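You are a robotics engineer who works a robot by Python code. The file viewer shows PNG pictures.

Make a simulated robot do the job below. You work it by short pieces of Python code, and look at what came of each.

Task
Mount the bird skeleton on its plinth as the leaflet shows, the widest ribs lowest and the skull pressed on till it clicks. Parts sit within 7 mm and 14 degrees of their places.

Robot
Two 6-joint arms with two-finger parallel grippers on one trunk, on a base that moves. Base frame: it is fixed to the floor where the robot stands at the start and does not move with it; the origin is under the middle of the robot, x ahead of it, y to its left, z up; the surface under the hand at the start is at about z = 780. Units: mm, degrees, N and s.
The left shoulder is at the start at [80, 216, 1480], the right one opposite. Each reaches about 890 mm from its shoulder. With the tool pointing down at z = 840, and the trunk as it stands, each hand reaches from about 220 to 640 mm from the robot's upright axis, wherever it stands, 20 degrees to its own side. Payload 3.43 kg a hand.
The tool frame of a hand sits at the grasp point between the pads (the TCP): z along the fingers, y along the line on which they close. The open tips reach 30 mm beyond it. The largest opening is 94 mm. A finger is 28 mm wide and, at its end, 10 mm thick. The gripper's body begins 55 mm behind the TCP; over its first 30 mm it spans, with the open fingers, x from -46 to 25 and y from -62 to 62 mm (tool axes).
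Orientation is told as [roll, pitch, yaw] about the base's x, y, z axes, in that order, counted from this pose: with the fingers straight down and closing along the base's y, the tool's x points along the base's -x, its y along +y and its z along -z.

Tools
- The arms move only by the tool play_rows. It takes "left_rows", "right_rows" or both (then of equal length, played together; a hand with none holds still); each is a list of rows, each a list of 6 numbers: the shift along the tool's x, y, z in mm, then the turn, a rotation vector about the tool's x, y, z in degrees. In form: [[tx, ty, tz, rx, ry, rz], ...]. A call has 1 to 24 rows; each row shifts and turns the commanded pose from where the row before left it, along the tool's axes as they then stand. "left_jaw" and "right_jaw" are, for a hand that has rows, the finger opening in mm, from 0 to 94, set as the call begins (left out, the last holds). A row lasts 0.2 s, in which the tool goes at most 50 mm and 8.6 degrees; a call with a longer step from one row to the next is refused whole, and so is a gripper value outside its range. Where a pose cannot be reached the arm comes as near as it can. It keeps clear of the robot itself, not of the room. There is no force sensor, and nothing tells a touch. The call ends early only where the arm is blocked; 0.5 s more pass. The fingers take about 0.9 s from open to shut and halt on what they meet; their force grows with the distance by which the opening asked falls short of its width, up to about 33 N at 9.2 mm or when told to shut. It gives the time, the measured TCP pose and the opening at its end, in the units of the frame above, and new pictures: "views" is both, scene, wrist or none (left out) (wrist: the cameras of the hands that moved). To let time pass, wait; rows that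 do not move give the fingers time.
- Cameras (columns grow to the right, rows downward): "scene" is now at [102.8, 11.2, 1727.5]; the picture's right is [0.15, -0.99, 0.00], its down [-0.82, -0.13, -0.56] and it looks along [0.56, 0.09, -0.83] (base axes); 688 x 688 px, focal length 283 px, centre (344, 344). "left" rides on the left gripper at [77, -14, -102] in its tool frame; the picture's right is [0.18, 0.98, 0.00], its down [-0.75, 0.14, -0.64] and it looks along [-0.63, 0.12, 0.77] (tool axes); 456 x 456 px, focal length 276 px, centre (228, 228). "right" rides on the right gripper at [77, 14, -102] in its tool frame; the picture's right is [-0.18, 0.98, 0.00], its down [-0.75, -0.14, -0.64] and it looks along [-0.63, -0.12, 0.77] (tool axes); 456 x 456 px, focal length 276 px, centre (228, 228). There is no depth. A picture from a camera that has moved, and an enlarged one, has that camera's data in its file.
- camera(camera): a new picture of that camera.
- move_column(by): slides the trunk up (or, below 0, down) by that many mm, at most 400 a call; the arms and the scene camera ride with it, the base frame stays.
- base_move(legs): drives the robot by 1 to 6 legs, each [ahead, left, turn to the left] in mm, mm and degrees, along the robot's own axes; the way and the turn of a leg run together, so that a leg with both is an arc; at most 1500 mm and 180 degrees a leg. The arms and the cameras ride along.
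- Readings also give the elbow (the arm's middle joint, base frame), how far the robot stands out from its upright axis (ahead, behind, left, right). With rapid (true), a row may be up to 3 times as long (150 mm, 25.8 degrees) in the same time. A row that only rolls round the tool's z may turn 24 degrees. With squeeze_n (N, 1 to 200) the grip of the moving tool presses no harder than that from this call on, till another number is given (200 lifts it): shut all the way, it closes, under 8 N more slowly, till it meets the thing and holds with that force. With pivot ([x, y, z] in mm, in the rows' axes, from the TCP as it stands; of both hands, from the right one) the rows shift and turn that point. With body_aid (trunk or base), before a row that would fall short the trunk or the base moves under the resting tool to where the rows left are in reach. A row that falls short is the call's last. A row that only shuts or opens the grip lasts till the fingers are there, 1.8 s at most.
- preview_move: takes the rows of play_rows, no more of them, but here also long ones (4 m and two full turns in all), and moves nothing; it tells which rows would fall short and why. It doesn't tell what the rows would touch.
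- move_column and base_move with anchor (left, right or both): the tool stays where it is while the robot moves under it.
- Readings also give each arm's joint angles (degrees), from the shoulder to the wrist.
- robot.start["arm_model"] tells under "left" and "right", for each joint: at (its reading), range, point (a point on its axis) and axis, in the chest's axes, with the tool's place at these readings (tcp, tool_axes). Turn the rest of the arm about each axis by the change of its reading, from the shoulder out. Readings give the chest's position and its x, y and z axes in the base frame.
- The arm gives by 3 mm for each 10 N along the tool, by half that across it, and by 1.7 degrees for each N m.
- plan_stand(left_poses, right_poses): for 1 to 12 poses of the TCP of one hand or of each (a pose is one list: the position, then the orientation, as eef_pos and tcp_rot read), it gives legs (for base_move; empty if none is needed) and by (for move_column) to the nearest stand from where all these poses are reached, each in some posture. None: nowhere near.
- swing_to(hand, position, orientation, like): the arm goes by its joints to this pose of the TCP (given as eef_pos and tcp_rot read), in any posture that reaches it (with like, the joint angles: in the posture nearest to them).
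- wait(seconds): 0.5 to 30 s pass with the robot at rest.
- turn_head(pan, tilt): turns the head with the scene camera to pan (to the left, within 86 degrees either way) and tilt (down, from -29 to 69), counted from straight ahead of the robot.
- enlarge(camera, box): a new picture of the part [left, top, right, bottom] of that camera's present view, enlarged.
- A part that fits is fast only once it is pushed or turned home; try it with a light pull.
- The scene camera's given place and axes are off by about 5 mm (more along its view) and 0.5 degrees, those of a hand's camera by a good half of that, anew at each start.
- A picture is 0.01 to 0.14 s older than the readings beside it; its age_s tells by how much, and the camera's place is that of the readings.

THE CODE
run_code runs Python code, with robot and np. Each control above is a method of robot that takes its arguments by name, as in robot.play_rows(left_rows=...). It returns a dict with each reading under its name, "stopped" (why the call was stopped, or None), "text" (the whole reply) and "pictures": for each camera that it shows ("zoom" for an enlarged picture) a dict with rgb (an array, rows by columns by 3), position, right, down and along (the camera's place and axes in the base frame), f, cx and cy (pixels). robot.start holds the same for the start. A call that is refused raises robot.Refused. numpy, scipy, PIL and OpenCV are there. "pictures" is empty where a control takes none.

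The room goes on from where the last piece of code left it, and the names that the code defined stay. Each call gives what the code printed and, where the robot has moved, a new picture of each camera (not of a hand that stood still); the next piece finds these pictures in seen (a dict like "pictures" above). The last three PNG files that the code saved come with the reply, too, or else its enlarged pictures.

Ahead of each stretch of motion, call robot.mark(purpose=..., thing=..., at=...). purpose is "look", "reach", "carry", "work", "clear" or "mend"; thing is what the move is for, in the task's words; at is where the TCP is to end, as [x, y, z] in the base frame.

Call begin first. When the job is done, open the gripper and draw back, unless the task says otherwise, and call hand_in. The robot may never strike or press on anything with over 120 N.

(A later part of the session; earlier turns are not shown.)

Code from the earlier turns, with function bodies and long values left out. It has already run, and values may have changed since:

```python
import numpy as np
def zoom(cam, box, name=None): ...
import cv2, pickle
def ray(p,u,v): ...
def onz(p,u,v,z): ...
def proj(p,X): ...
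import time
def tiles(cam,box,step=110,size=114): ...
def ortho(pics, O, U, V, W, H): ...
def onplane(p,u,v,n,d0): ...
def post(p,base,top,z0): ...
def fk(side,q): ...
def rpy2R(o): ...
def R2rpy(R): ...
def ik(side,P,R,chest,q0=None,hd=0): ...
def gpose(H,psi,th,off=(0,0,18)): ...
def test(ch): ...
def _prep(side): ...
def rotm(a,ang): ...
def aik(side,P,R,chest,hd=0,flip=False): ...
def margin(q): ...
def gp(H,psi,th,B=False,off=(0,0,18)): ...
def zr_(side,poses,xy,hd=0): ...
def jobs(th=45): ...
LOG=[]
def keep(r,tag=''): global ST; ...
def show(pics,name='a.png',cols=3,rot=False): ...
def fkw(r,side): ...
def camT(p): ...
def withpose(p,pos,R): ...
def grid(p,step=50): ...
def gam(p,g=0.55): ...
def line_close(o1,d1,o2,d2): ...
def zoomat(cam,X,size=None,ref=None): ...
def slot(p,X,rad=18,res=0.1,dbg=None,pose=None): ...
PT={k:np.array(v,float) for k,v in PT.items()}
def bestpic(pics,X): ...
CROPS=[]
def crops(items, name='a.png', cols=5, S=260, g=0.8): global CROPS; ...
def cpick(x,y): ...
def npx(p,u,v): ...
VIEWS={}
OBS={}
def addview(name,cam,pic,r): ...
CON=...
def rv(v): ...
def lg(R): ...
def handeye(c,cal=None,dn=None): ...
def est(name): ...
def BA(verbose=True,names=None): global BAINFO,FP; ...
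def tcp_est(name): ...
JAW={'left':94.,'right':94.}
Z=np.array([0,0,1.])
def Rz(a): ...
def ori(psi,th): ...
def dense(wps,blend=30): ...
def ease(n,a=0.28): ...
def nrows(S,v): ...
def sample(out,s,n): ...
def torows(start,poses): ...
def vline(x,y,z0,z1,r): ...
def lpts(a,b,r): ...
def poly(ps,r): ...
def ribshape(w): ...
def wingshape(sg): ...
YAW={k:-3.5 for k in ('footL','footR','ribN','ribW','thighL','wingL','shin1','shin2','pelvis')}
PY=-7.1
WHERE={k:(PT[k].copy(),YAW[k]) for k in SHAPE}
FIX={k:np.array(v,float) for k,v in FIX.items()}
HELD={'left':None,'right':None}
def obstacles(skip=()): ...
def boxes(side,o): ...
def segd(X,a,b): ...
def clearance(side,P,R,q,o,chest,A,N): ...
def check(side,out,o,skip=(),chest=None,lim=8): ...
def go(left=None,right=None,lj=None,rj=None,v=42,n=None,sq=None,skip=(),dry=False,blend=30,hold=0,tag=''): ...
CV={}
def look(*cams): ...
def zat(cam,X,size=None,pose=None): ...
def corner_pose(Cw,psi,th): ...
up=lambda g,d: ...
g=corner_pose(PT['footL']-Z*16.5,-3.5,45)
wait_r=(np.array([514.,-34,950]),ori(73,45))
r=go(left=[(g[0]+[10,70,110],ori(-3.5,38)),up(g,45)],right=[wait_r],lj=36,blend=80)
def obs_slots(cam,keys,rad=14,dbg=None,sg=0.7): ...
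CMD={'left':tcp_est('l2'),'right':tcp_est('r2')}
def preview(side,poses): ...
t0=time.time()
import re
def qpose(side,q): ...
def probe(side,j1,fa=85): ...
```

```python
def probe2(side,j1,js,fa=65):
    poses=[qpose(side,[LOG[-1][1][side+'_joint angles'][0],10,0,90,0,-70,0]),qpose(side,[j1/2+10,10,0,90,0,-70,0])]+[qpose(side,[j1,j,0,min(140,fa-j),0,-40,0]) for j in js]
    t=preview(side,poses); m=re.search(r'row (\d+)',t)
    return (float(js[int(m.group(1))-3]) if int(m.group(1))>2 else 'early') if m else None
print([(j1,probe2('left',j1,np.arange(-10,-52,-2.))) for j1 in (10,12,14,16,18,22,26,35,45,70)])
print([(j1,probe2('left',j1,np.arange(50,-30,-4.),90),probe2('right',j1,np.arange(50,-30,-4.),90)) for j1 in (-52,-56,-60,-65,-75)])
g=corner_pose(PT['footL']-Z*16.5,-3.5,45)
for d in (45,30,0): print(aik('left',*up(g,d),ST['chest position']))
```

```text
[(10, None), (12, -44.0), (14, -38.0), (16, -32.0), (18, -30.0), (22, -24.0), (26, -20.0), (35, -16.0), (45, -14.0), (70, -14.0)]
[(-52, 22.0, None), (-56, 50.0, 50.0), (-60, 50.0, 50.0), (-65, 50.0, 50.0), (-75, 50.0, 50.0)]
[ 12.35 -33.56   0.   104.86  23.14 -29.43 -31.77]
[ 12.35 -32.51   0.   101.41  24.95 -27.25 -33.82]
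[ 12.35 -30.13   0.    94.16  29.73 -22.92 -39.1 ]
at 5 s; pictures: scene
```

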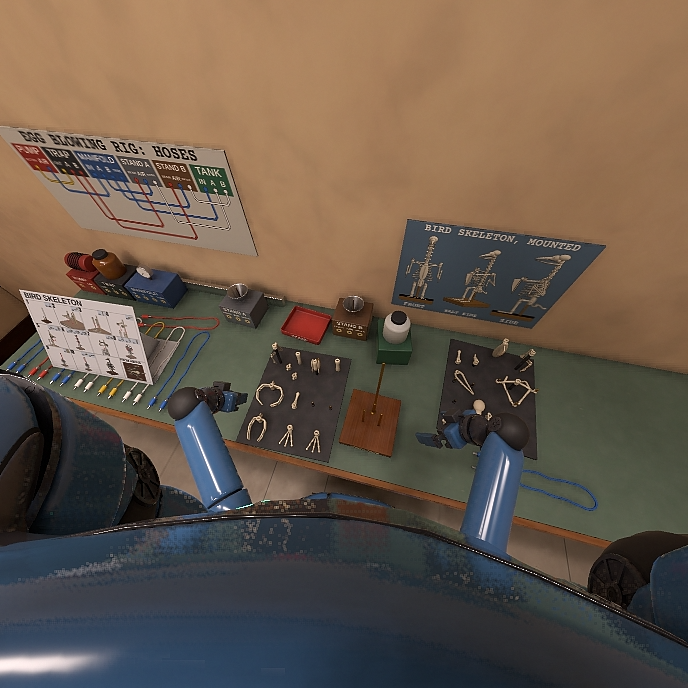

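```python
def margin(q):
    if q is None: return -99
    j2min=np.interp(q[0],[8,10,12,14,16,18,22,26,35,45],[-57,-52,-42,-36,-30,-28,-22,-18,-14,-12])
    return min(107-q[0],q[0]+51,q[1]-j2min,124-q[1],(q[3]-18)*0.6,147-q[3],164-abs(q[4]),115-abs(q[5]),172-abs(q[6]))
def jobs2():
    J=[]; M=PT['main']; B=lambda x,y,z: np.r_[(M+Rz(PY)@[x,y,0])[:2],804.4+z]
    def add(side,n,Hp,ps,Hq,pq,dz,th):
        o=(5,0,21)
        J.append((side,n,[gp(Hp,ps,th,off=o),gp(Hp+Z*45,ps,th,off=o)],[gp(Hq,pq,th,off=o),gp(Hq+Z*dz,pq,th,off=o)]))
    H=lambda k,x=0,y=0,z=-9: PT[k]+Rz(YAW[k])@[x,y,z]
    add('left','foot',H('footL'),-3.5,B(-42,26,9),PY,125,45)
    add('left','foot2',H('footR'),-3.5,B(-42,-26,9),PY,125,45)
    add('left','shin',H('shin2'),-3.5,B(-42,-26,75),PY,105,25)
    add('left','thigh',H('thighL'),-3.5,B(-42,26,95),PY,35,25)
    add('left','pelv',H('pelvis',6,0,-20),-3.5,B(6,0,112),PY,270,45)
    add('left','ribW',H('ribW',-25,45,-18),-3.5,B(-25,45,135),PY,220,40)
    add('left','ribN',H('ribN',-28,0,-18),-3.5,B(-28,0,190),PY,165,35)
    add('left','wing',H('wingL'),-3.5,B(-15,60,224),PY,40,40)
    add('left','vB',H('vB'),82.5,B(0,0,239),PY,115,40)
    add('left','vB2',H('vB'),-7.5,B(0,0,239),PY-90,115,45)
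    add('right','thigh',H('thighR'),-10,B(-42,-26,95),PY,35,25)
    add('right','tail',H('tail',11),-10,H('pelvis',44,0,-41),-3.5,40,18)
    add('right','ribM',H('ribM',-28,0,-18),-10,B(-28,0,162),PY,190,35)
    add('right','gird',H('girdle'),-10,B(0,0,224),PY,135,45)
    add('right','wing',H('wingR'),-10,B(-15,-60,224),PY,40,40)
    add('right','keel',H('keel'),-10,B(-81,0,218),PY,40,35)
    add('right','vD',H('vD'),-12,B(0,0,275),PY+90,80,40)
    add('right','vD2',H('vD'),78,B(0,0,275),PY,80,40)
    add('right','jaw',H('jaw'),32,B(0,0,307),PY,40,30)
    add('right','skull',H('skull'),-10,B(0,0,340),PY,40,30)
    return J
J=jobs2()
for xy in [(182,181),(140,181),(120,181),(140,150),(120,150),(100,170)]:
    print(xy)
    print('  '+'; '.join(f'{s[0]}:{n} {zr_(s,a,xy)}>{zr_(s,b,xy)}'.replace('-1508','+').replace('1200-','-') for s,n,a,b in J))
```

```text
(182, 181)
  l:foot 1376+>1200+; l:foot2 1266+>NO-5; l:shin 1222+>1354+; l:thigh 1222+>1310+; l:pelv 1200+>1420+; l:ribW 1200+>1442+; l:ribN NO-10>1486+; l:wing 1200+>1354+; l:vB -1442>1442+; l:vB2 1200+>1508+; r:thigh -1442>1332+; r:tail -1376>-1332; r:ribM 1200+>1486+; r:gird 1200+>1420+; r:wing -1464>1376+; r:keel -1420>NO-2; r:vD 1200+>1508+; r:vD2 1354-1420>1464+; r:jaw -1442>1508+; r:skull 1200+>NO-2
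(140, 181)
  l:foot 1244+>1200+; l:foot2 1244+>NO1; l:shin 1200+>1354+; l:thigh 1222+>1310+; l:pelv 1200+>1398+; l:ribW 1200+>1442+; l:ribN NO-2>1464+; l:wing 1200+>1332+; l:vB -1398>1420+; l:vB2 1200+>1486+; r:thigh -1376>1310+; r:tail -1310>-1244; r:ribM 1200+>1486+; r:gird -1464>1420+; r:wing -1398>1354+; r:keel -1332>1398+; r:vD 1200+>1508+; r:vD2 1310-1376>1442+; r:jaw -1398>1486+; r:skull 1200+>NO1
(120, 181)
  l:foot 1244+>1200+; l:foot2 1244+>1200+; l:shin 1200+>1332+; l:thigh 1200+>1288+; l:pelv 1200+>1398+; l:ribW 1200+>1420+; l:ribN NO1>1464+; l:wing 1200+>1332+; l:vB -1376>1398+; l:vB2 -1486>1486+; r:thigh -1354>1310+; r:tail -1266>-1200; r:ribM 1200+>1464+; r:gird -1442>1398+; r:wing -1354>1354+; r:keel -1288>1398+; r:vD 1200+>1508+; r:vD2 1288-1354>1420+; r:jaw -1376>1486+; r:skull 1200+>1508+
(140, 150)
  l:foot NO1>1200+; l:foot2 1266+>1200+; l:shin 1200+>1354+; l:thigh 1222+>1310+; l:pelv 1200+>1420+; l:ribW 1200+>1442+; l:ribN NO-0>1464+; l:wing 1200+>1332+; l:vB -1398>1420+; l:vB2 1200+>1508+; r:thigh -1376>1310+; r:tail -1332>NO-99; r:ribM 1200+>1486+; r:gird -1486>1398+; r:wing -1420>1354+; r:keel -1354>NO1; r:vD 1200+>1486+; r:vD2 1310-1398>1442+; r:jaw -1398>1486+; r:skull 1200+>NO1
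(120, 150)
  l:foot 1222+>1200+; l:foot2 1244+>1200+; l:shin 1200+>1354+; l:thigh 1200+>1288+; l:pelv 1200+>1398+; l:ribW 1200+>1420+; l:ribN -1200>1464+; l:wing 1200+>1332+; l:vB -1376>1420+; l:vB2 -1486>1508+; r:thigh -1354>1310+; r:tail -1288>NO-99; r:ribM 1200+>1464+; r:gird -1464>1398+; r:wing -1398>1354+; r:keel -1310>1398+; r:vD 1200+>1486+; r:vD2 1310-1398>1420+; r:jaw -1376>1486+; r:skull 1200+>1508+
(100, 170)
  l:foot 1222+>1200+; l:foot2 1222+>1200+; l:shin 1200+>1332+; l:thigh 1200+>1288+; l:pelv 1200+>1398+; l:ribW 1200+>1420+; l:ribN -1222>1442+; l:wing 1200+>1332+; l:vB -1354>1398+; l:vB2 -1464>1486+; r:thigh -1310>1310+; r:tail -1222>NO-99; r:ribM 1200+>1464+; r:gird -1442>1376+; r:wing -1332>1332+; r:keel -1244>1398+; r:vD 1200+>1486+; r:vD2 1288-1354>1420+; r:jaw -1354>1464+; r:skull 1200+>1508+
at 5 s; pictures: none, as the robot has not moved
```

```python
robot.mark(purpose='reach',thing='foot',at=g[0].round(1).tolist())
r=keep(robot.base_move(legs=[[-54,0,0]]),'base2'); print(r['text'])
look('left','right','scene')
obs_slots('left',['footL','footR','ribN','ribW','thighL','vA','vB'])
obs_slots('scene',['footL','footR','ribN','ribW','thighL','vA','vB','shin1','shin2','pelvis','wingL','thighR','tail','wingR','girdle','keel','jaw'])
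obs_slots('right',['vC','footR','footL'])
BA(False)
CMD={'left':tcp_est(CV['left']),'right':tcp_est(CV['right'])}
_go=go
def go(left=None,right=None,lj=None,rj=None,v=42,n=None,sq=None,skip=(),dry=False,blend=30,hold=0,tag='',quiet=False):
    pl={s:dense([CMD[s]]+list(w),blend) for s,w in (('left',left),('right',right)) if w}
    jw={'left':lj,'right':rj}
    for s in pl: check(s,pl[s][0],JAW[s] if jw[s] is None else jw[s],skip)
    n=n or max(nrows(pl[s][1][-1],v) for s in pl); kw={}
    for s in pl: kw[s+'_rows']=torows(CMD[s],sample(*pl[s],n))+[[0.]*6]*hold
    t=robot.preview_move(**kw)['text']
    if dry or 'every row is in reach' not in t:
        print('rows',n,{s:(round(pl[s][1][-1]),np.abs(np.array(kw[s+'_rows'])).max(0).round(1)) for s in pl},t)
        if dry: return
        raise Exception('not moved')
    for s in pl:
        if jw[s] is not None: kw[s+'_jaw']=jw[s]
    if sq: kw['squeeze_n']=sq
    r=keep(robot.play_rows(**kw),tag); bad=r['stopped'] or 'out of reach' in r['text']
    for s in pl:
        CMD[s]=pl[s][0][-1]
        if jw[s] is not None: JAW[s]=jw[s]
        print(s,'t',r['time'],'read-cmd',np.array(r[s+'_eef_pos'])-CMD[s][0],lg(rpy2R(r[s+'_tcp_rot'])@CMD[s][1].T),'open',r[s+'_opening'],'chest z',r['chest position'][2])
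    if bad: print('STOPPED',r['stopped'],r['text']); raise Exception('fell short')
    return r
g=corner_pose(PT['footL']-Z*16.5,-3.5,45)
go(left=[(g[0]+[28,15,100],ori(-3.5,33)),up(g,45)],right=[wait_r],dry=True,blend=60)
show([np.zeros((8,8,3),np.uint8)])
```

```text
time: 6.2
left_eef_pos: [499.8, 562.8, 954.9]
left_tcp_rot: [-0.5, -27.7, -2.2]
left_opening: 36.4
left_joint angles: [40.9, -14.5, 0.0, 113.9, 19.2, -79.5, -43.2]
left_elbow: [167.1, 362.6, 1118.7]
right_eef_pos: [492.6, -16.4, 971.6]
right_tcp_rot: [7.8, -28.9, 42.6]
right_opening: 93.8
right_joint angles: [16.0, -17.5, 0.0, 118.8, 28.6, -92.4, -57.1]
right_elbow: [134.7, -13.3, 1123.6]
trunk travel left (down, up): [-811.0, 29.0]
robot x, y, heading: [125.6, 181.3, -0.4]
stands out: [422.0, 403.0, 443.0, 360.0]
chest position: [121.1, 180.9, 1479.1]
chest axes: [[1.0, -0.0027, 0.0045], [0.0027, 1.0, -0.0001], [-0.0045, 0.0001, 1.0]]
head pan, tilt: [8.7, 55.8]
l3 footL [-2.15  0.38] yaw -3.2 7.75x4.35
l3 ribN [-1.79 -0.56] yaw -3.2 7.72x4.34
l3 thighL [-0.55 -1.33] yaw -2.5 7.72x4.53
l3 vA [ 0.67 -1.36] yaw 83.4 7.80x4.20
s3 footL [-0.95  0.62] yaw -3.7 8.01x4.57
s3 footR [-0.95  0.28] yaw -3.1 7.91x4.66
s3 ribN [-0.86  0.37] yaw -3.0 8.06x4.70
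s3 ribW [-0.58  0.53] yaw -3.7 8.12x4.67
s3 thighL [-0.8   0.38] yaw -2.9 8.04x4.51
s3 vA [-0.57  0.33] yaw 82.5 8.12x4.63
s3 vB [-0.44  0.43] yaw 81.6 8.23x4.58
s3 shin1 [-0.46  0.63] yaw -4.3 8.07x4.62
s3 shin2 [-0.49  0.33] yaw -3.1 8.08x4.70
s3 pelvis [-0.54  0.44] yaw -3.0 8.09x4.50
s3 wingL [-0.5   0.67] yaw -1.3 7.85x4.62
s3 thighR [-0.4  -0.42] yaw -9.5 7.93x4.57
s3 tail [-0.27 -0.35] yaw -9.7 8.16x4.57
s3 wingR [-0.28 -0.78] yaw -10.3 7.85x4.53
s3 girdle [-0.4 -0.6] yaw -9.9 7.97x4.86
s3 keel [-0.17 -0.63] yaw -9.5 8.24x5.49
s3 jaw [-0.37 -0.23] yaw 29.1 8.33x4.98
r3 vC [-1.98 -1.89] yaw -34.4 7.64x4.11
r3 footR [-2.34 -2.8 ] yaw -2.7 7.68x4.20
r3 footL [-2.54 -2.65] yaw -2.4 7.56x4.21
rms [0.93, 0.98, 0.34, 0.35, 0.65, 0.28] bad []
left joint margin -1.6 (array([ 36., -15.,   0., 114.,  18., -76., -39.]), 0.16) {}
right joint margin 7.8  {}
rows 7 {'left': (196, array([24.4, 33.3, 19.4,  0. ,  5.7,  0.3])), 'right': (170, array([3.3, 5.6, 2.8, 2. , 2.6, 4.8]))} left hand would fall short: row 1, 2, 3, 4, 5, 6, 7 (row 1: the arm would meet the robot's body; short by 6.0 mm and 0.0 degrees; another posture of the arm reaches the last pose; with body_aid the robot looks for a place from which the rows are in reach)
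at 6 s; pictures: scene, right, left, a.png
```

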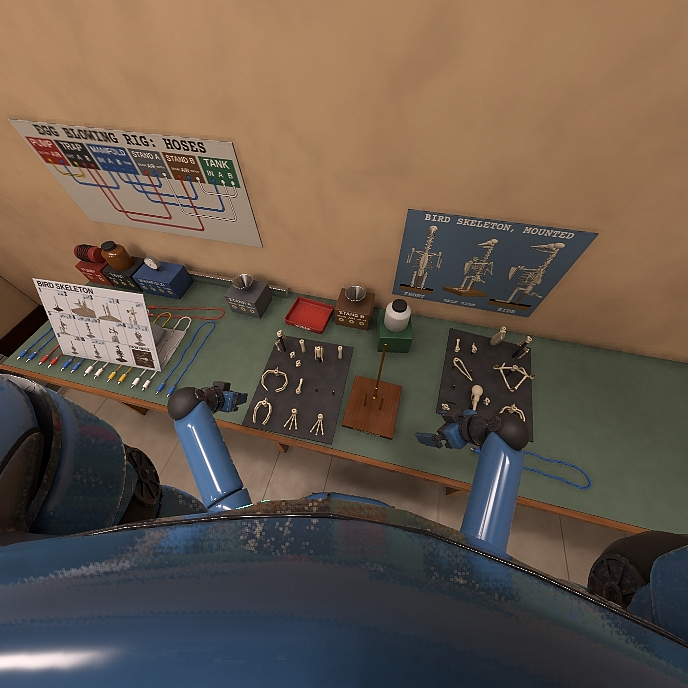

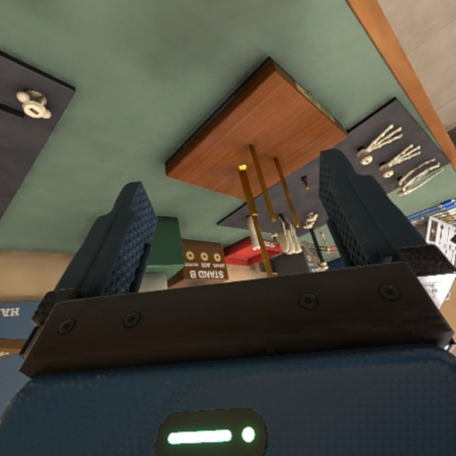

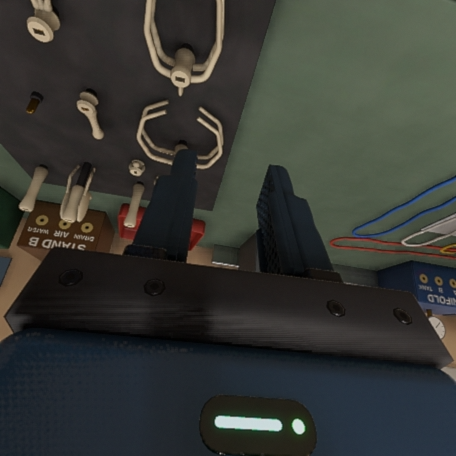

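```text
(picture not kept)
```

```python
go(left=[(g[0]+[28,45,92],ori(-3.5,33)),up(g,45)],dry=True,blend=60)
go(left=[(np.array([530.,500,935]),ori(-3,30)),(g[0]+[18,12,80],ori(-3.5,39)),up(g,45)],dry=True,blend=60)
it=[]
for k in ('legL','legR','collar','legL0','legR0'):
    p=zat('right',PT[k]); it.append((k,p,proj(p,PT[k]),45))
p=zat('scene',PT['collar']+Z*60)
for k in ('main','legL','legR','collar','mfoot'): it.append((k,p,proj(p,PT[k]),22))
crops(it)
```

```text
left joint margin -1.4 (array([ 35., -15.,   0., 113.,  18., -75., -39.]), 0.18) {}
rows 6 {'left': (184, array([22. , 34.3, 19.6,  0. ,  6. ,  0.4]))} left hand would fall short: row 1, 2, 3, 4, 5, 6 (row 1: the arm would meet the robot's body; short by 4.0 mm and 0.0 degrees; another posture of the arm reaches the last pose; with body_aid the robot looks for a place from which the rows are in reach)
left joint margin -1.3 (array([ 36., -15.,   0., 113.,  18., -76., -39.]), 0.13) {}
rows 6 {'left': (186, array([21.1, 36.7, 17.3,  0.1,  5.6,  0.4]))} left hand would fall short: row 2, 3, 4, 5, 6 (row 2: the arm would meet the robot's body; short by 34.0 mm and 1.0 degrees; another posture of the arm reaches the last pose; with body_aid the robot looks for a place from which the rows are in reach)
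at 6 s; pictures: scene, a.png
```

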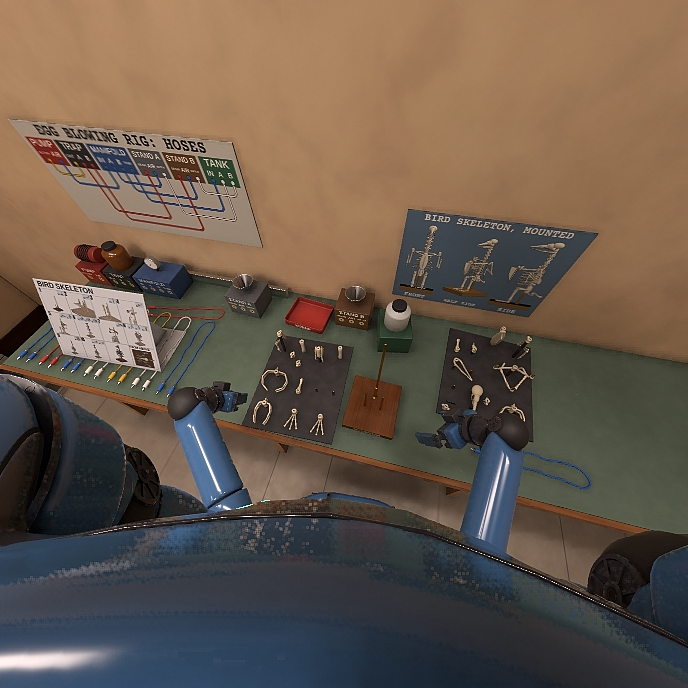

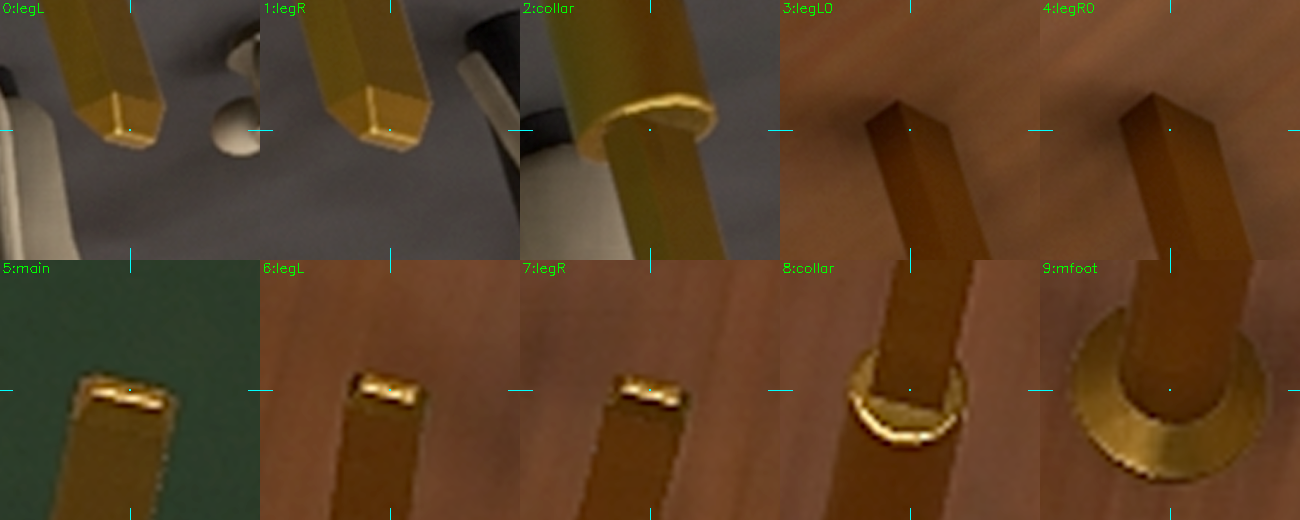

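```python
for vn,k,xy in (('r3','legL',(131,140)),('r3','legR',(393,141)),('r3','collar',(647,130)),('r3','legL0',(907,124)),('r3','legR0',(1167,121)),('s3','main',(127,398)),('s3','legL',(388,390)),('s3','legR',(650,392)),('s3','collar',(908,392)),('s3','mfoot',(1170,388))): OBS[vn,k]=cpick(*xy)
BA(False)
g=corner_pose(PT['footL']-Z*16.5,-3.5,45)
robot.mark(purpose='reach',thing='foot',at=g[0].round(1).tolist())
r=go(left=[(np.array([545.,500,930]),ori(-3,29)),(g[0]+[22,8,78],ori(-3.5,38)),up(g,45)],blend=60,v=36)
look('left')
dbg=[]
obs_slots('left',['footL','footR','ribN','ribW','thighL','vA','vB'],dbg=dbg)
BA()
pz=zat('left',PT['footL']-Z*9); show([pz],'b.png',rot=True); show(dbg,'a.png',9)
```

```text
rms [0.97, 0.98, 0.41, 0.42, 0.66, 0.38] bad []
left joint margin -1.0 (array([ 40., -14.,   0., 114.,  19., -79., -43.]), 0.0) {}
left t 8.3 read-cmd [ 0.86 -1.31 -1.38] [0.01 0.2  0.2 ] open 36.4 chest z 1479.3
l4 footL [0.4  0.71] yaw -3.2 7.65x4.48
l4 footR [0.22 1.49] yaw -3.3 7.74x4.47
l4 ribN [-0.38 -1.15] yaw -2.7 7.61x4.46
l4 ribW [-1.52 -0.55] yaw -1.3 7.50x4.90
l4 thighL [0.58 0.31] yaw -3.0 7.65x6.92
l4 vA [-2.06  0.04] yaw 82.6 7.68x4.12
rms [0.97, 0.97, 0.46, 0.36, 0.69, 0.45] bad []
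scene [ 0.43  2.    5.37 -0.76 -0.35  0.31] +- [0.86 1.34 1.02 0.09 0.06 0.06]
left [-1.35  1.63 -1.21 -0.12  0.05 -0.17] +- [0.36 0.43 0.6  0.07 0.08 0.07]
right [-1.98 -1.5  -3.51  0.24 -0.09 -0.13] +- [0.34 0.42 0.54 0.06 0.07 0.05]
fp [13.68 48.07 29.54] he [  76.23  -15.02 -103.69] [  80.48   13.36 -103.7 ]
collar [627.9 150.6 880.1] [0.4 0.3 0.5] | footL [534.4 413.2 814.5] [0.5 0.3 0.4] | footR [529.4 323.4 814.4] [0.5 0.3 0.4] | girdle [ 789.7 -323.5  850.7] [0.8 0.7 0.7] | jaw [ 825.1 -140.9  798.7] [1.2 0.7 1.3] | keel [ 923.5 -286.4  893.7] [1.8 1.2 2. ] | legL [589.6 181.7 911.3] [0.4 0.3 0.4] | legL0 [589.6 181.7 805.4] [0.4 0.3 0.5] | legR [583.2 130.  911.3] [0.4 0.3 0.4] | legR0 [583.3 130.2 805.4] [0.4 0.3 0.5] | main [ 627.9  150.6 1131. ] [0.4 0.3 0.8] | mfoot [627.9 150.6 805.3] [0.4 0.3 0.6] | pelvis [749.4 369.1 878.3] [1.4 0.7 2.3] | ribM [ 644.8 -307.5  824.3] [0.6 0.6 0.5] | ribN [545.1 517.8 824.3] [0.5 0.3 0.5] | ribW [665.1 511.  824.4] [0.6 0.4 0.5] | shin1 [782.5 439.3 861.4] [1.2 0.7 1.8] | shin2 [774.3 294.5 861.4] [1.2 0.5 1.8] | tail [ 867.5 -205.4  820.6] [1.8 1.1 2.3] | thighL [611.  418.8 810.8] [0.5 0.3 0.4] | thighR [ 868.2 -144.4  810.8] [0.7 0.5 0.4] | vA [722.9 446.7 806.2] [0.6 0.4 0.5] | vB [755.7 476.8 806.2] [0.6 0.4 0.5] | vC [628.1 -91.1 806.3] [0.5 0.4 0.5] | vD [ 668.7 -231.9  806.2] [0.6 0.5 0.5] | wingL [776.7 514.8 907.1] [1.1 0.8 1.5] | wingR [ 875.5 -359.6  907.1] [1.4 1.1 1.5] |
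at 8 s; pictures: scene, right, left, b.png, a.png
```

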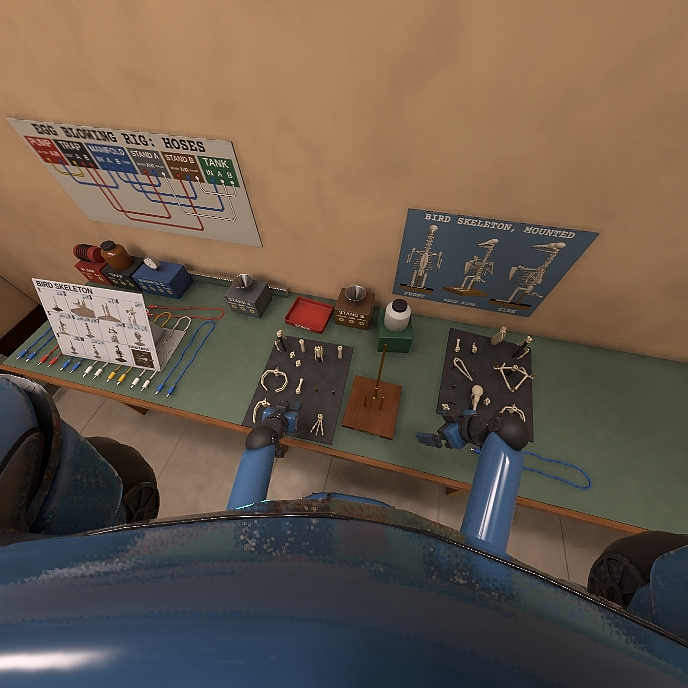

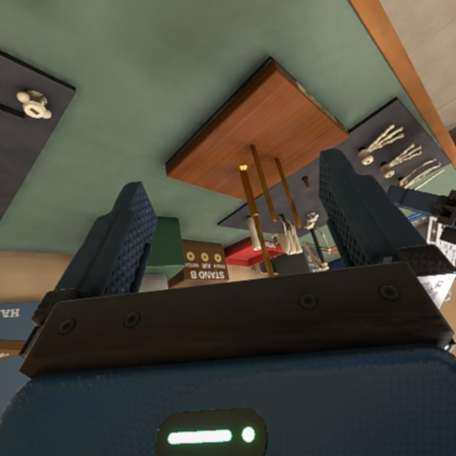

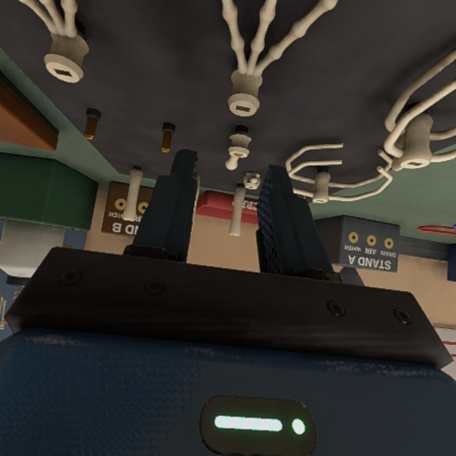

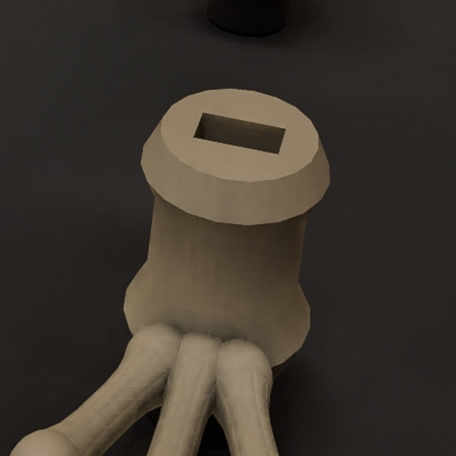

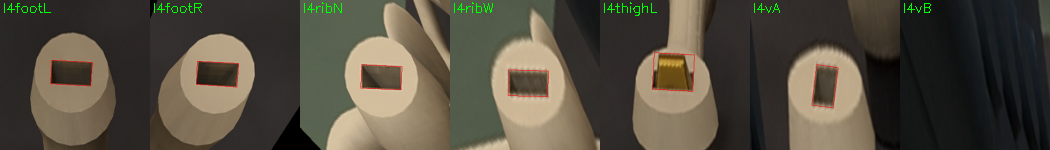

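```python
del OBS['l4','thighL']
BA(False)
def sync(side):
    e=tcp_est(CV[side]); print('sync',side,e[0]-CMD[side][0],lg(e[1]@CMD[side][1].T)); CMD[side]=e
sync('left')
for k in WHERE: WHERE[k]=(PT[k].copy(),YAW[k])
def refix():
    FIX['main']=np.array(vline(*PT['main'][:2],805,PT['main'][2]-3,4)); FIX['legL']=np.array(vline(*PT['legL'][:2],805,PT['legL'][2]-3,4)); FIX['legR']=np.array(vline(*PT['legR'][:2],805,PT['legR'][2]-3,4))
refix()
def circ(C,r,R=np.eye(3),n=48): 
    a=np.linspace(0,2*np.pi,n+1); return np.array(C)+np.c_[r*np.cos(a),r*np.sin(a),0*a]@R.T
def draw(p,lines,im=None,col=(0,255,255),g=0.7):
    im=gam(p,g) if im is None else im
    for L in lines: cv2.polylines(im,[np.round((proj(p,L)-0.5)*16).astype(np.int32)],False,col,1,cv2.LINE_AA,4)
    return im
def rect(C,R,a=2.1,b=3.8): return np.array(C)+np.array([[a,b,0],[a,-b,0],[-a,-b,0],[-a,b,0],[a,b,0]])@R.T
pz=withpose(pz,*est('l4')); F=PT['footL']
o1=draw(pz,[circ(F,7),circ(F-Z*3,8.4),circ(F-Z*17,8.6),rect(F,Rz(-3.2))])
YAW['footL']=YAW['footR']=-3.2
g=corner_pose(PT['footL']-Z*16.5,-3.2,45)
r=go(left=[g],v=22,skip=('footL','post_footL'))
look('left')
dbg=[]
obs_slots('left',['footL','footR','ribN'],dbg=dbg)
BA(False); sync('left')
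pz=zat('left',PT['footL']-Z*9); F=PT['footL']
show([o1,draw(pz,[circ(F,7),circ(F-Z*3,8.4),circ(F-Z*17,8.6),rect(F,Rz(-3.2))]),gam(zat('left',F-Z*9,130),.6)],'a.png',rot=True)
print(CMD['left'][1].T@(F-CMD['left'][0]))
```

```text
rms [0.98, 0.95, 0.41, 0.38, 0.69, 0.43] bad []
sync left [ 1.38 -0.97 -1.51] [-0.03  0.19  0.16]
left joint margin 31.3  {}
left t 9.2 read-cmd [1.63 0.53 0.57] [-0.06  0.2  -0.17] open 36.4 chest z 1480.0
l5 footL [ 1.   -0.18] yaw -2.7 7.68x4.92
l5 footR [0.94 0.91] yaw -3.2 7.90x4.83
l5 ribN [ 0.45 -1.75] yaw -1.7 7.94x5.19
rms [1.01, 0.93, 0.42, 0.37, 0.75, 0.44] bad []
sync left [1.55 0.8  0.31] [-0.05  0.17 -0.18]
[ 2.93 -0.93 17.09]
at 9 s; pictures: scene, left, a.png
```

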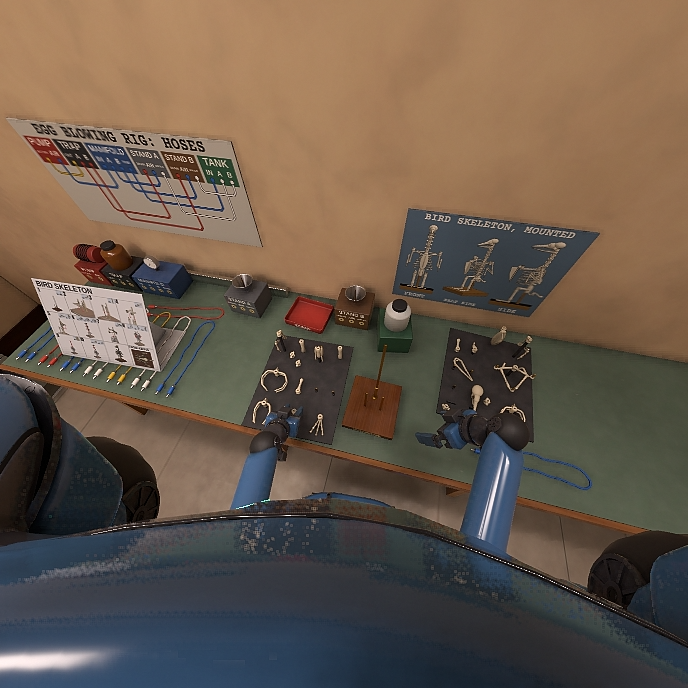

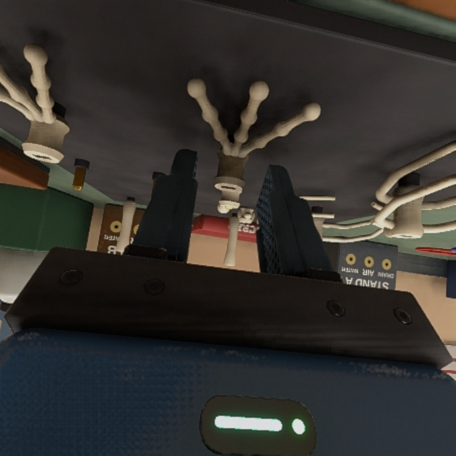

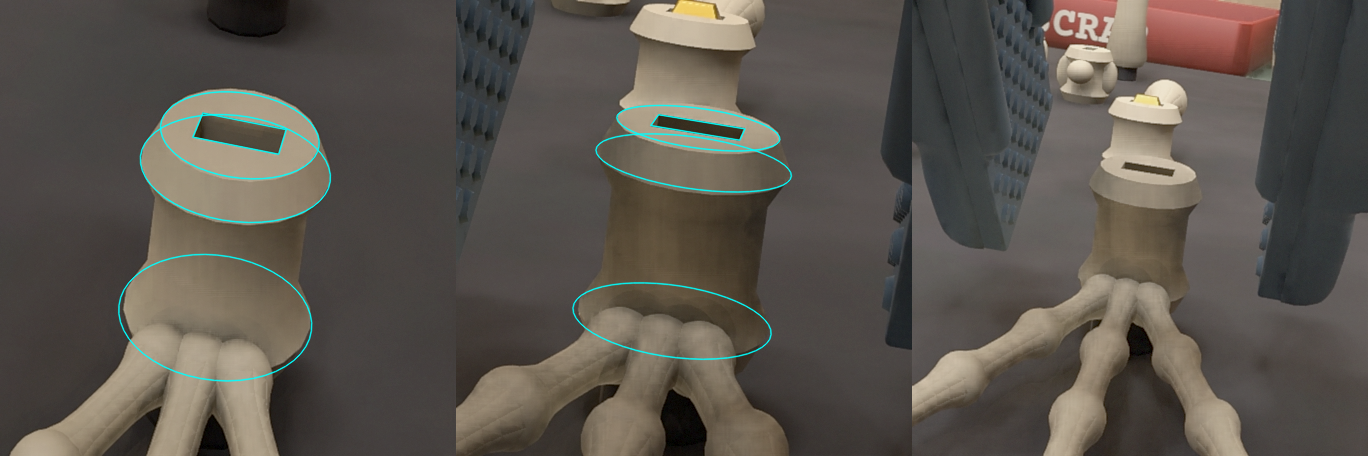

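```python
g=corner_pose(PT['footL']-Z*18,-3.0,45)
r=go(left=[g],n=1,skip=('footL','post_footL'))
r=keep(robot.play_rows(left_rows=[[0]*6],left_jaw=0,squeeze_n=12)); JAW['left']=r['left_opening']; print(r['left_opening'],r['time'])
look('left')
obs_slots('left',['footR','ribN'])
BA(False); sync('left')
pz=zat('left',PT['footL']-Z*9); F=PT['footL']
print(slot(pz,F))
show([draw(pz,[circ(F,7),circ(F-Z*3,8.4),circ(F-Z*16.6,8.4),rect(F,Rz(-3.2))]),gam(zat('left',F-Z*9,130),.6)],'a.png',rot=True)
print(CMD['left'][1].T@(F-CMD['left'][0]))
```

```text
left joint margin 32.1  {}
left t 9.6 read-cmd [-0.48  0.06 -0.81] [ 0.06 -0.2  -0.33] open 36.4 chest z 1480.0
15.2 11.9
l6 footR [ 0.19 -0.85] yaw -3.4 7.84x4.94
l6 ribN [1.91 0.2 ] yaw -1.7 8.46x5.49
rms [1.0, 0.91, 0.42, 0.36, 0.75, 0.44] bad []
sync left [-0.32 -0.18 -0.15] [ 0.09 -0.27  0.18]
None
[ 0.56  0.13 17.21]
at 12 s; pictures: scene, left, a.png
```

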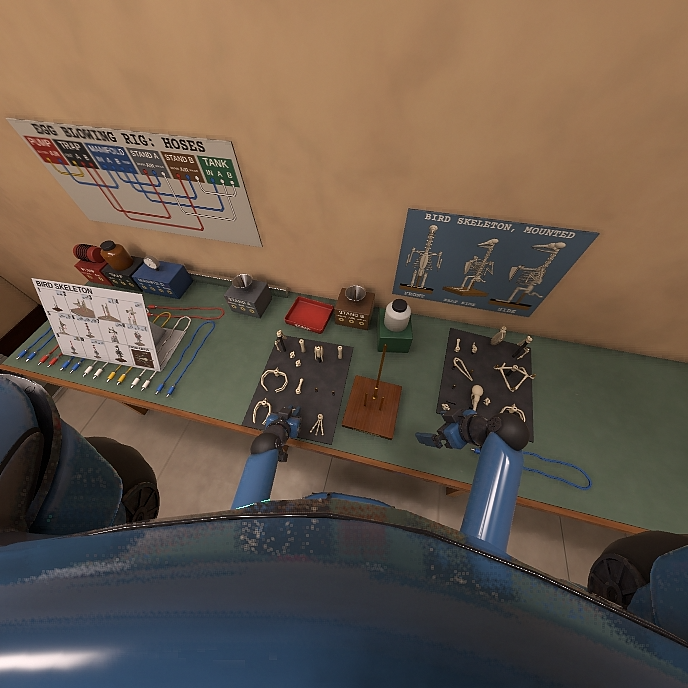

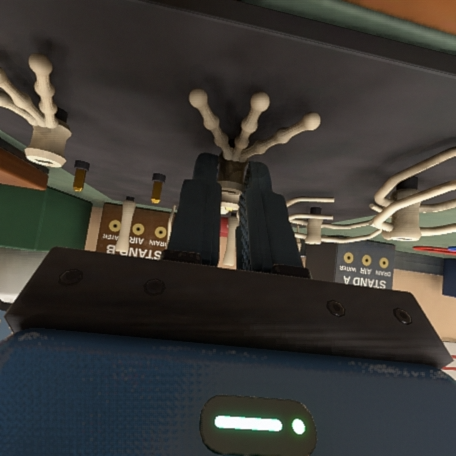

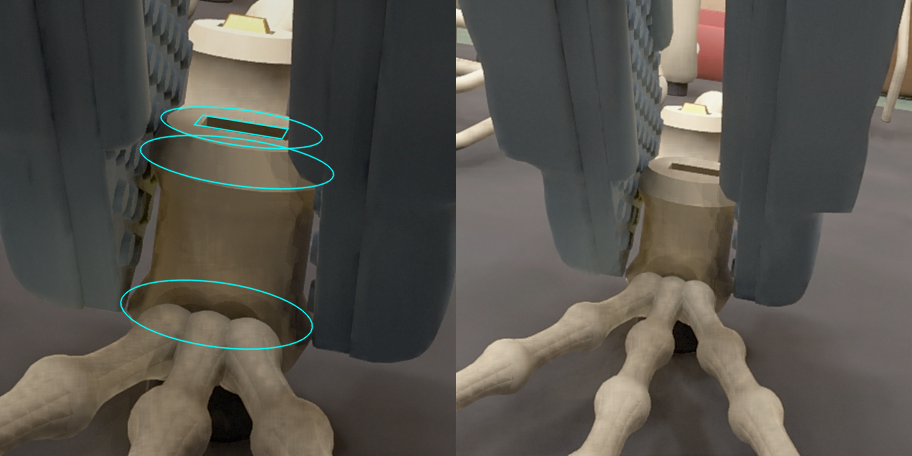

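```python
def grabbed(side,k,X=None,yaw=None):
    P,R=CMD[side]; X=PT[k] if X is None else X; yaw=YAW[k] if yaw is None else yaw
    HELD[side]=(k,R.T@(X-P),R.T@Rz(yaw)); WHERE.pop(k,None)
def hold_at(side,X,yaw):
    k,hp,hR=HELD[side]; R=Rz(yaw)@hR.T; return np.array(X,float)-R@hp,R
def held_pose(side,pose=None):
    P,R=pose or CMD[side]; k,hp,hR=HELD[side]; return P+R@hp,R@hR
grabbed('left','footL')
REF={}; REF['footL']=[zoom('left',[195,135,271,211]),zoom('left',[180,70,330,220])]
PY=float(np.degrees(np.arctan2(-(PT['legL']-PT['legR'])[0],(PT['legL']-PT['legR'])[1]))); print(PY)
hv=hold_at('left',PT['legL']+Z*25,PY)
robot.mark(purpose='carry',thing='foot',at=hold_at('left',PT['legL0']+Z*20,PY)[0].round(1).tolist())
c=CMD['left']
r=go(left=[(*up(c,45),18),(hv[0]+[-12,45,20],hv[1],40),hv],v=30,skip=('post_footL',))
look('left','right')
X,Rp=held_pose('left',tcp_est(CV['left']))
a=zoom('left',[195,135,271,211]); b=zoom('left',[180,70,330,220]); c=zat('left',PT['legL']+Z*6); d=zat('right',PT['legL']+Z*8)
show([gam(REF['footL'][1]),gam(b),gam(c),gam(d)],'a.png',2,rot=True)
```

```text
-7.119009663124714
left joint margin 9.8  {'held': (2.1, 'legL', 0.99)}
left t 15.2 read-cmd [-1.99 -0.53  0.14] [ 0.1  -0.05  0.05] open 15.2 chest z 1479.3
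at 15 s; pictures: scene, left, a.png
```

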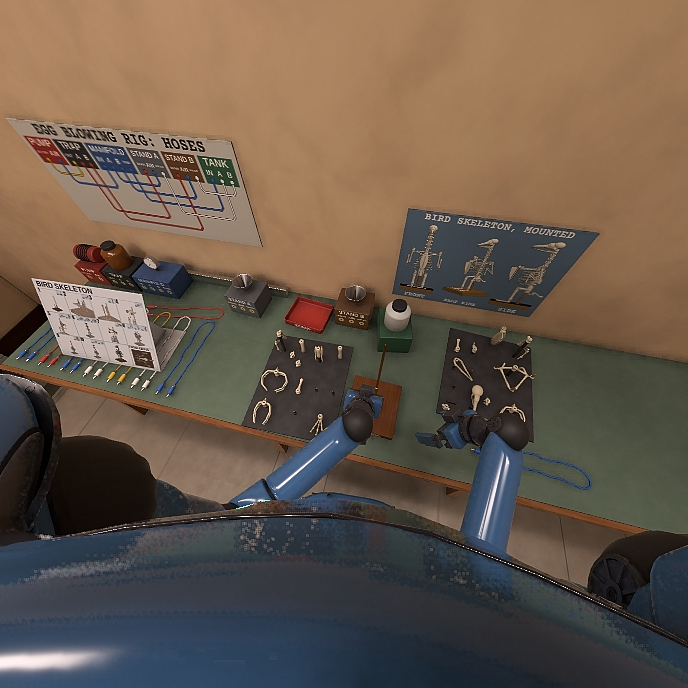

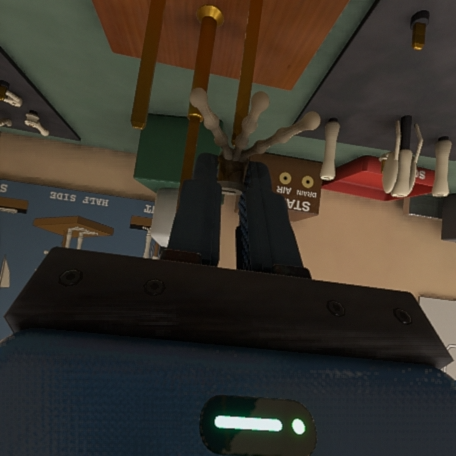

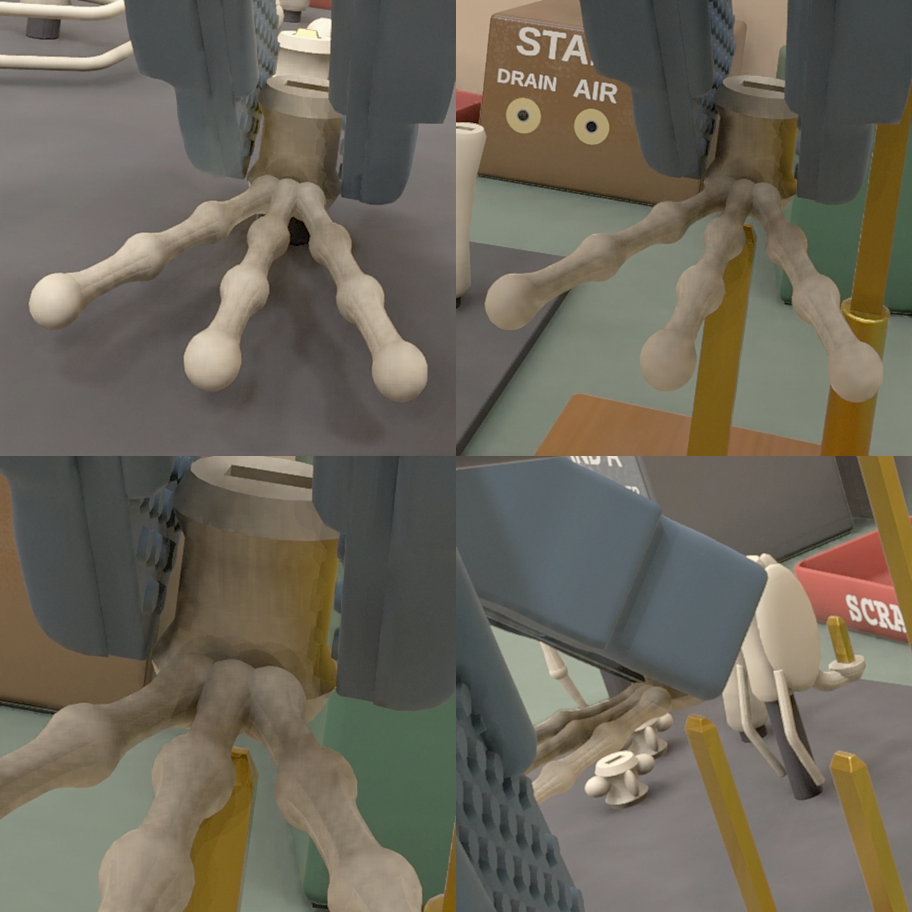

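```python
CON+=[('legL','legL0',2,106,.15),('main','legL0',2,326,.3),('legL','legR',1,51.6,.05)]
def marks(items,hw=45,**kw):
    global MK
    it=[]; MK=[]
    for cam,k in items:
        p=zat(cam,PT[k]); it.append((CV[cam]+k,p,proj(p,PT[k]),hw if cam!='scene' else hw/2)); MK.append((CV[cam],k))
    crops(it,**kw)
def setm(*xys):
    for xy in xys:
        S,cols=CROPS[0][3],min(CROPS[0][4],len(CROPS)); i=int(xy[1]//S)*cols+int(xy[0]//S)
        OBS[MK[i]]=np.r_[cpick(xy[0],xy[1]),xy[2] if len(xy)>2 else 0.7]
marks([('left','legL'),('left','legR'),('left','collar'),('left','mfoot'),('left','shin2'),('right','legL'),('right','legR'),('right','collar'),('right','legL0'),('right','legR0')],hw=70)
```

```text
at 15 s; pictures: a.png
```

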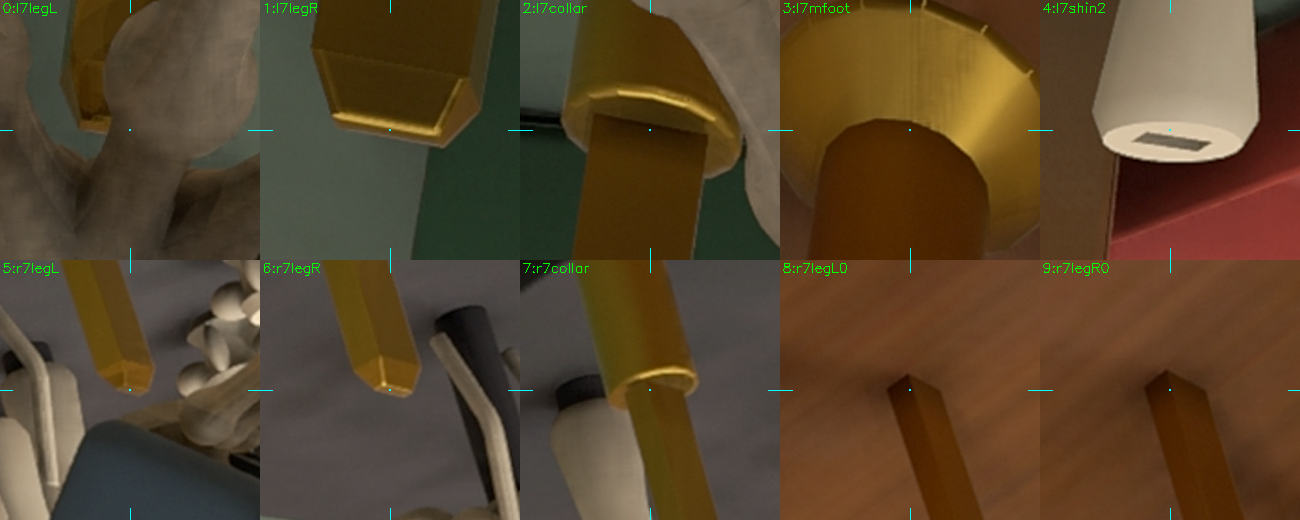

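```python
setm((129,136,1.5),(389,133),(652,134,1.),(1172,142),(130,389),(394,390),(652,390),(914,391),(1175,388))
BA(False); sync('left')
def relcov(view,k):
    I=BAINFO; idx=list(range(I['o_v']+6*I['vi'][view],I['o_v']+6*I['vi'][view]+6))+list(range(I['o_p']+3*I['pi'][k],I['o_p']+3*I['pi'][k]+3))
    p,R=est(view); y=R.T@(PT[k]-p); K=np.array([[0,-y[2],y[1]],[y[2],0,-y[0]],[-y[1],y[0],0]])
    Jm=np.c_[-np.eye(3),K*np.pi/180,R.T]; C=R@Jm@I['cov'][np.ix_(idx,idx)]@Jm.T@R.T
    return np.sqrt(np.diag(C))
X,Rp=held_pose('left'); B=X-Rp[:,2]*20
print('bottom - tip (bird axes)',Rz(PY).T@(B-PT['legL']),'tilt',lg(Rp@Rz(PY).T),'sd',relcov(CV['left'],'legL'),relcov('l6','footL') if ('l6','footL') in OBS else '')
c=zat('left',PT['legL']+Z*10); d=zat('right',PT['legL']+Z*8)
L=[circ(X,7,Rp),circ(X-Rp[:,2]*3,8.4,Rp),circ(X-Rp[:,2]*16.6,8.4,Rp),rect(X,Rp),rect(B,Rp)]; L2=[rect(PT['legL'],Rz(PY),.6,2.3),rect(PT['legL']-Z*3,Rz(PY),1.8,3.5)]
show([draw(c,L2,draw(c,L),(255,0,0)),draw(d,L2,draw(d,L),(255,0,0))],rot=True)
```

```text
rms [0.96, 0.89, 0.44, 0.38, 0.78, 0.45] bad []
sync left [-2.19 -0.84  0.25] [ 0.08 -0.12 -0.02]
bottom - tip (bird axes) [-2.29 -1.06  5.35] tilt [ 0.08 -0.12 -0.02] sd [0.29 0.1  0.14]
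at 15 s; pictures: a.png
```

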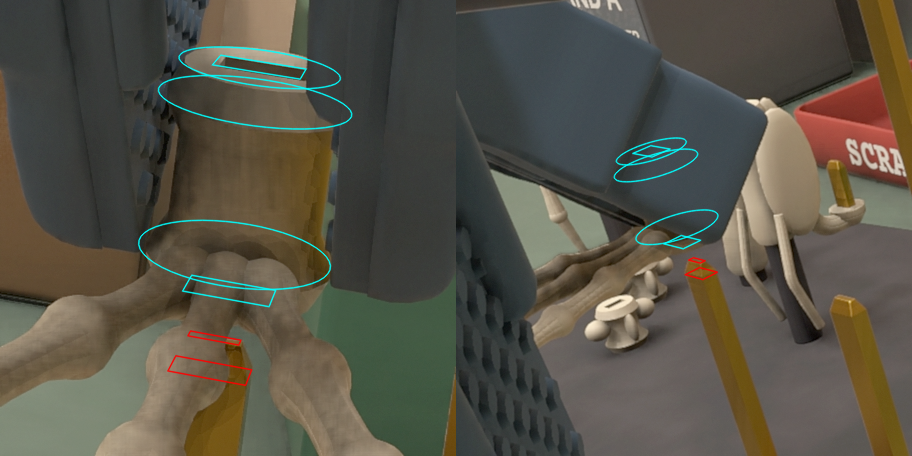

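```python
k,hp,hR=HELD['left']; HELD['left']=(k,hp+[0,-0.3,0],hR)
r=go(left=[hold_at('left',PT['legL']+Z*22,PY)],n=2,skip=('legL',))
look('left')
# template tracking of landmarks between nearby views of one camera
def track(ref,refn,cam,k,hw=36,srch=30):
    p=zat(cam,PT[k]); u0=np.array([ref['cx'],ref['cy']])+refn[:2]*ref['f']; u1=proj(p,PT[k])
    G=lambda q:np.log(cv2.GaussianBlur(q['rgb'].astype(np.float32),(0,0),0.8)+12)
    # local affine from a fronto-parallel (vertical) plane
    d=PT[k]-ref['position']; nn=np.array([d[0],d[1],0]); nn/=np.linalg.norm(nn); d0=nn@PT[k]
    src=np.array([u1,u1+[20,0],u1+[0,20]]); dst=np.array([proj(ref,onplane(p,*s,nn,d0)) for s in src]); dst+=u0-dst[0]
    A=cv2.getAffineTransform(np.float32([[hw,hw],[hw+20,hw],[hw,hw+20]]),np.float32(dst-0.5))
    T=cv2.warpAffine(G(ref),A,(2*hw+1,2*hw+1),flags=cv2.INTER_LINEAR|cv2.WARP_INVERSE_MAP,borderMode=cv2.BORDER_REPLICATE)
    w=hw+srch; I=cv2.getRectSubPix(G(p),(2*w+1,2*w+1),tuple(map(float,u1-0.5)))
    C=cv2.matchTemplate(I,T,cv2.TM_CCOEFF_NORMED); _,mx,_,(x,y)=cv2.minMaxLoc(C)
    sub=lambda a,b,c:0.5*(a-c)/(a-2*b+c)
    if 0<x<2*srch and 0<y<2*srch: dx,dy=sub(*C[y,x-1:x+2]),sub(*C[y-1:y+2,x])
    else: dx=dy=0; mx=0
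    u=u1+[x+dx-srch,y+dy-srch]
    return np.array([(u[0]-p['cx'])/p['f'],(u[1]-p['cy'])/p['f']]),mx,p,u
TPL={}
def savetpl():
    for (vn,k),c in zip(MK,CROPS):
        if (vn,k) in OBS: TPL.setdefault((VIEWS[vn]['cam'],k),[]).append((vn,c[0]))
savetpl()
def auto(cam,keys,thr=0.85,name='m.png',sg=0.8):
    it=[]; here=est(CV[cam])[0]
    for k in keys:
        if (cam,k) not in TPL: print('no tpl',k); continue
        vn,ref=min(TPL[cam,k],key=lambda t:np.linalg.norm(est(t[0])[0]-here)); ref=withpose(ref,*est(vn))
        n_,mx,p,u=track(ref,OBS[vn,k],cam,k)
        if mx>thr: OBS[CV[cam],k]=np.r_[n_,sg]
        it.append((f'{k} {mx:.2f}',p,u,60))
    if name: crops(it,name,cols=8,S=160)
auto('left',['legL','legR','collar','shin2'])
BA(False); sync('left')
def rel(side,k,h):
    X,Rp=held_pose(side); B=X-Rp[:,2]*h
    print('bottom - tip',Rz(PY).T@(B-PT[k]),'tilt',lg(Rp@Rz(PY).T),'sd',relcov(CV[side],k) if k in BAINFO['pi'] else '')
rel('left','legL',20)
```

```text
left joint margin 9.3  {}
left t 16.0 read-cmd [ 1.39  0.91 -0.78] [ 0.1  -0.05  0.05] open 15.2 chest z 1479.3
rms [0.95, 0.88, 0.44, 0.39, 0.78, 0.44] bad []
sync left [ 1.41  0.05 -0.57] [ 0.05 -0.13  0.04]
bottom - tip [1.42 0.11 1.55] tilt [ 0.05 -0.13  0.04] sd [0.33 0.14 0.16]
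at 16 s; pictures: scene, left, m.png
```

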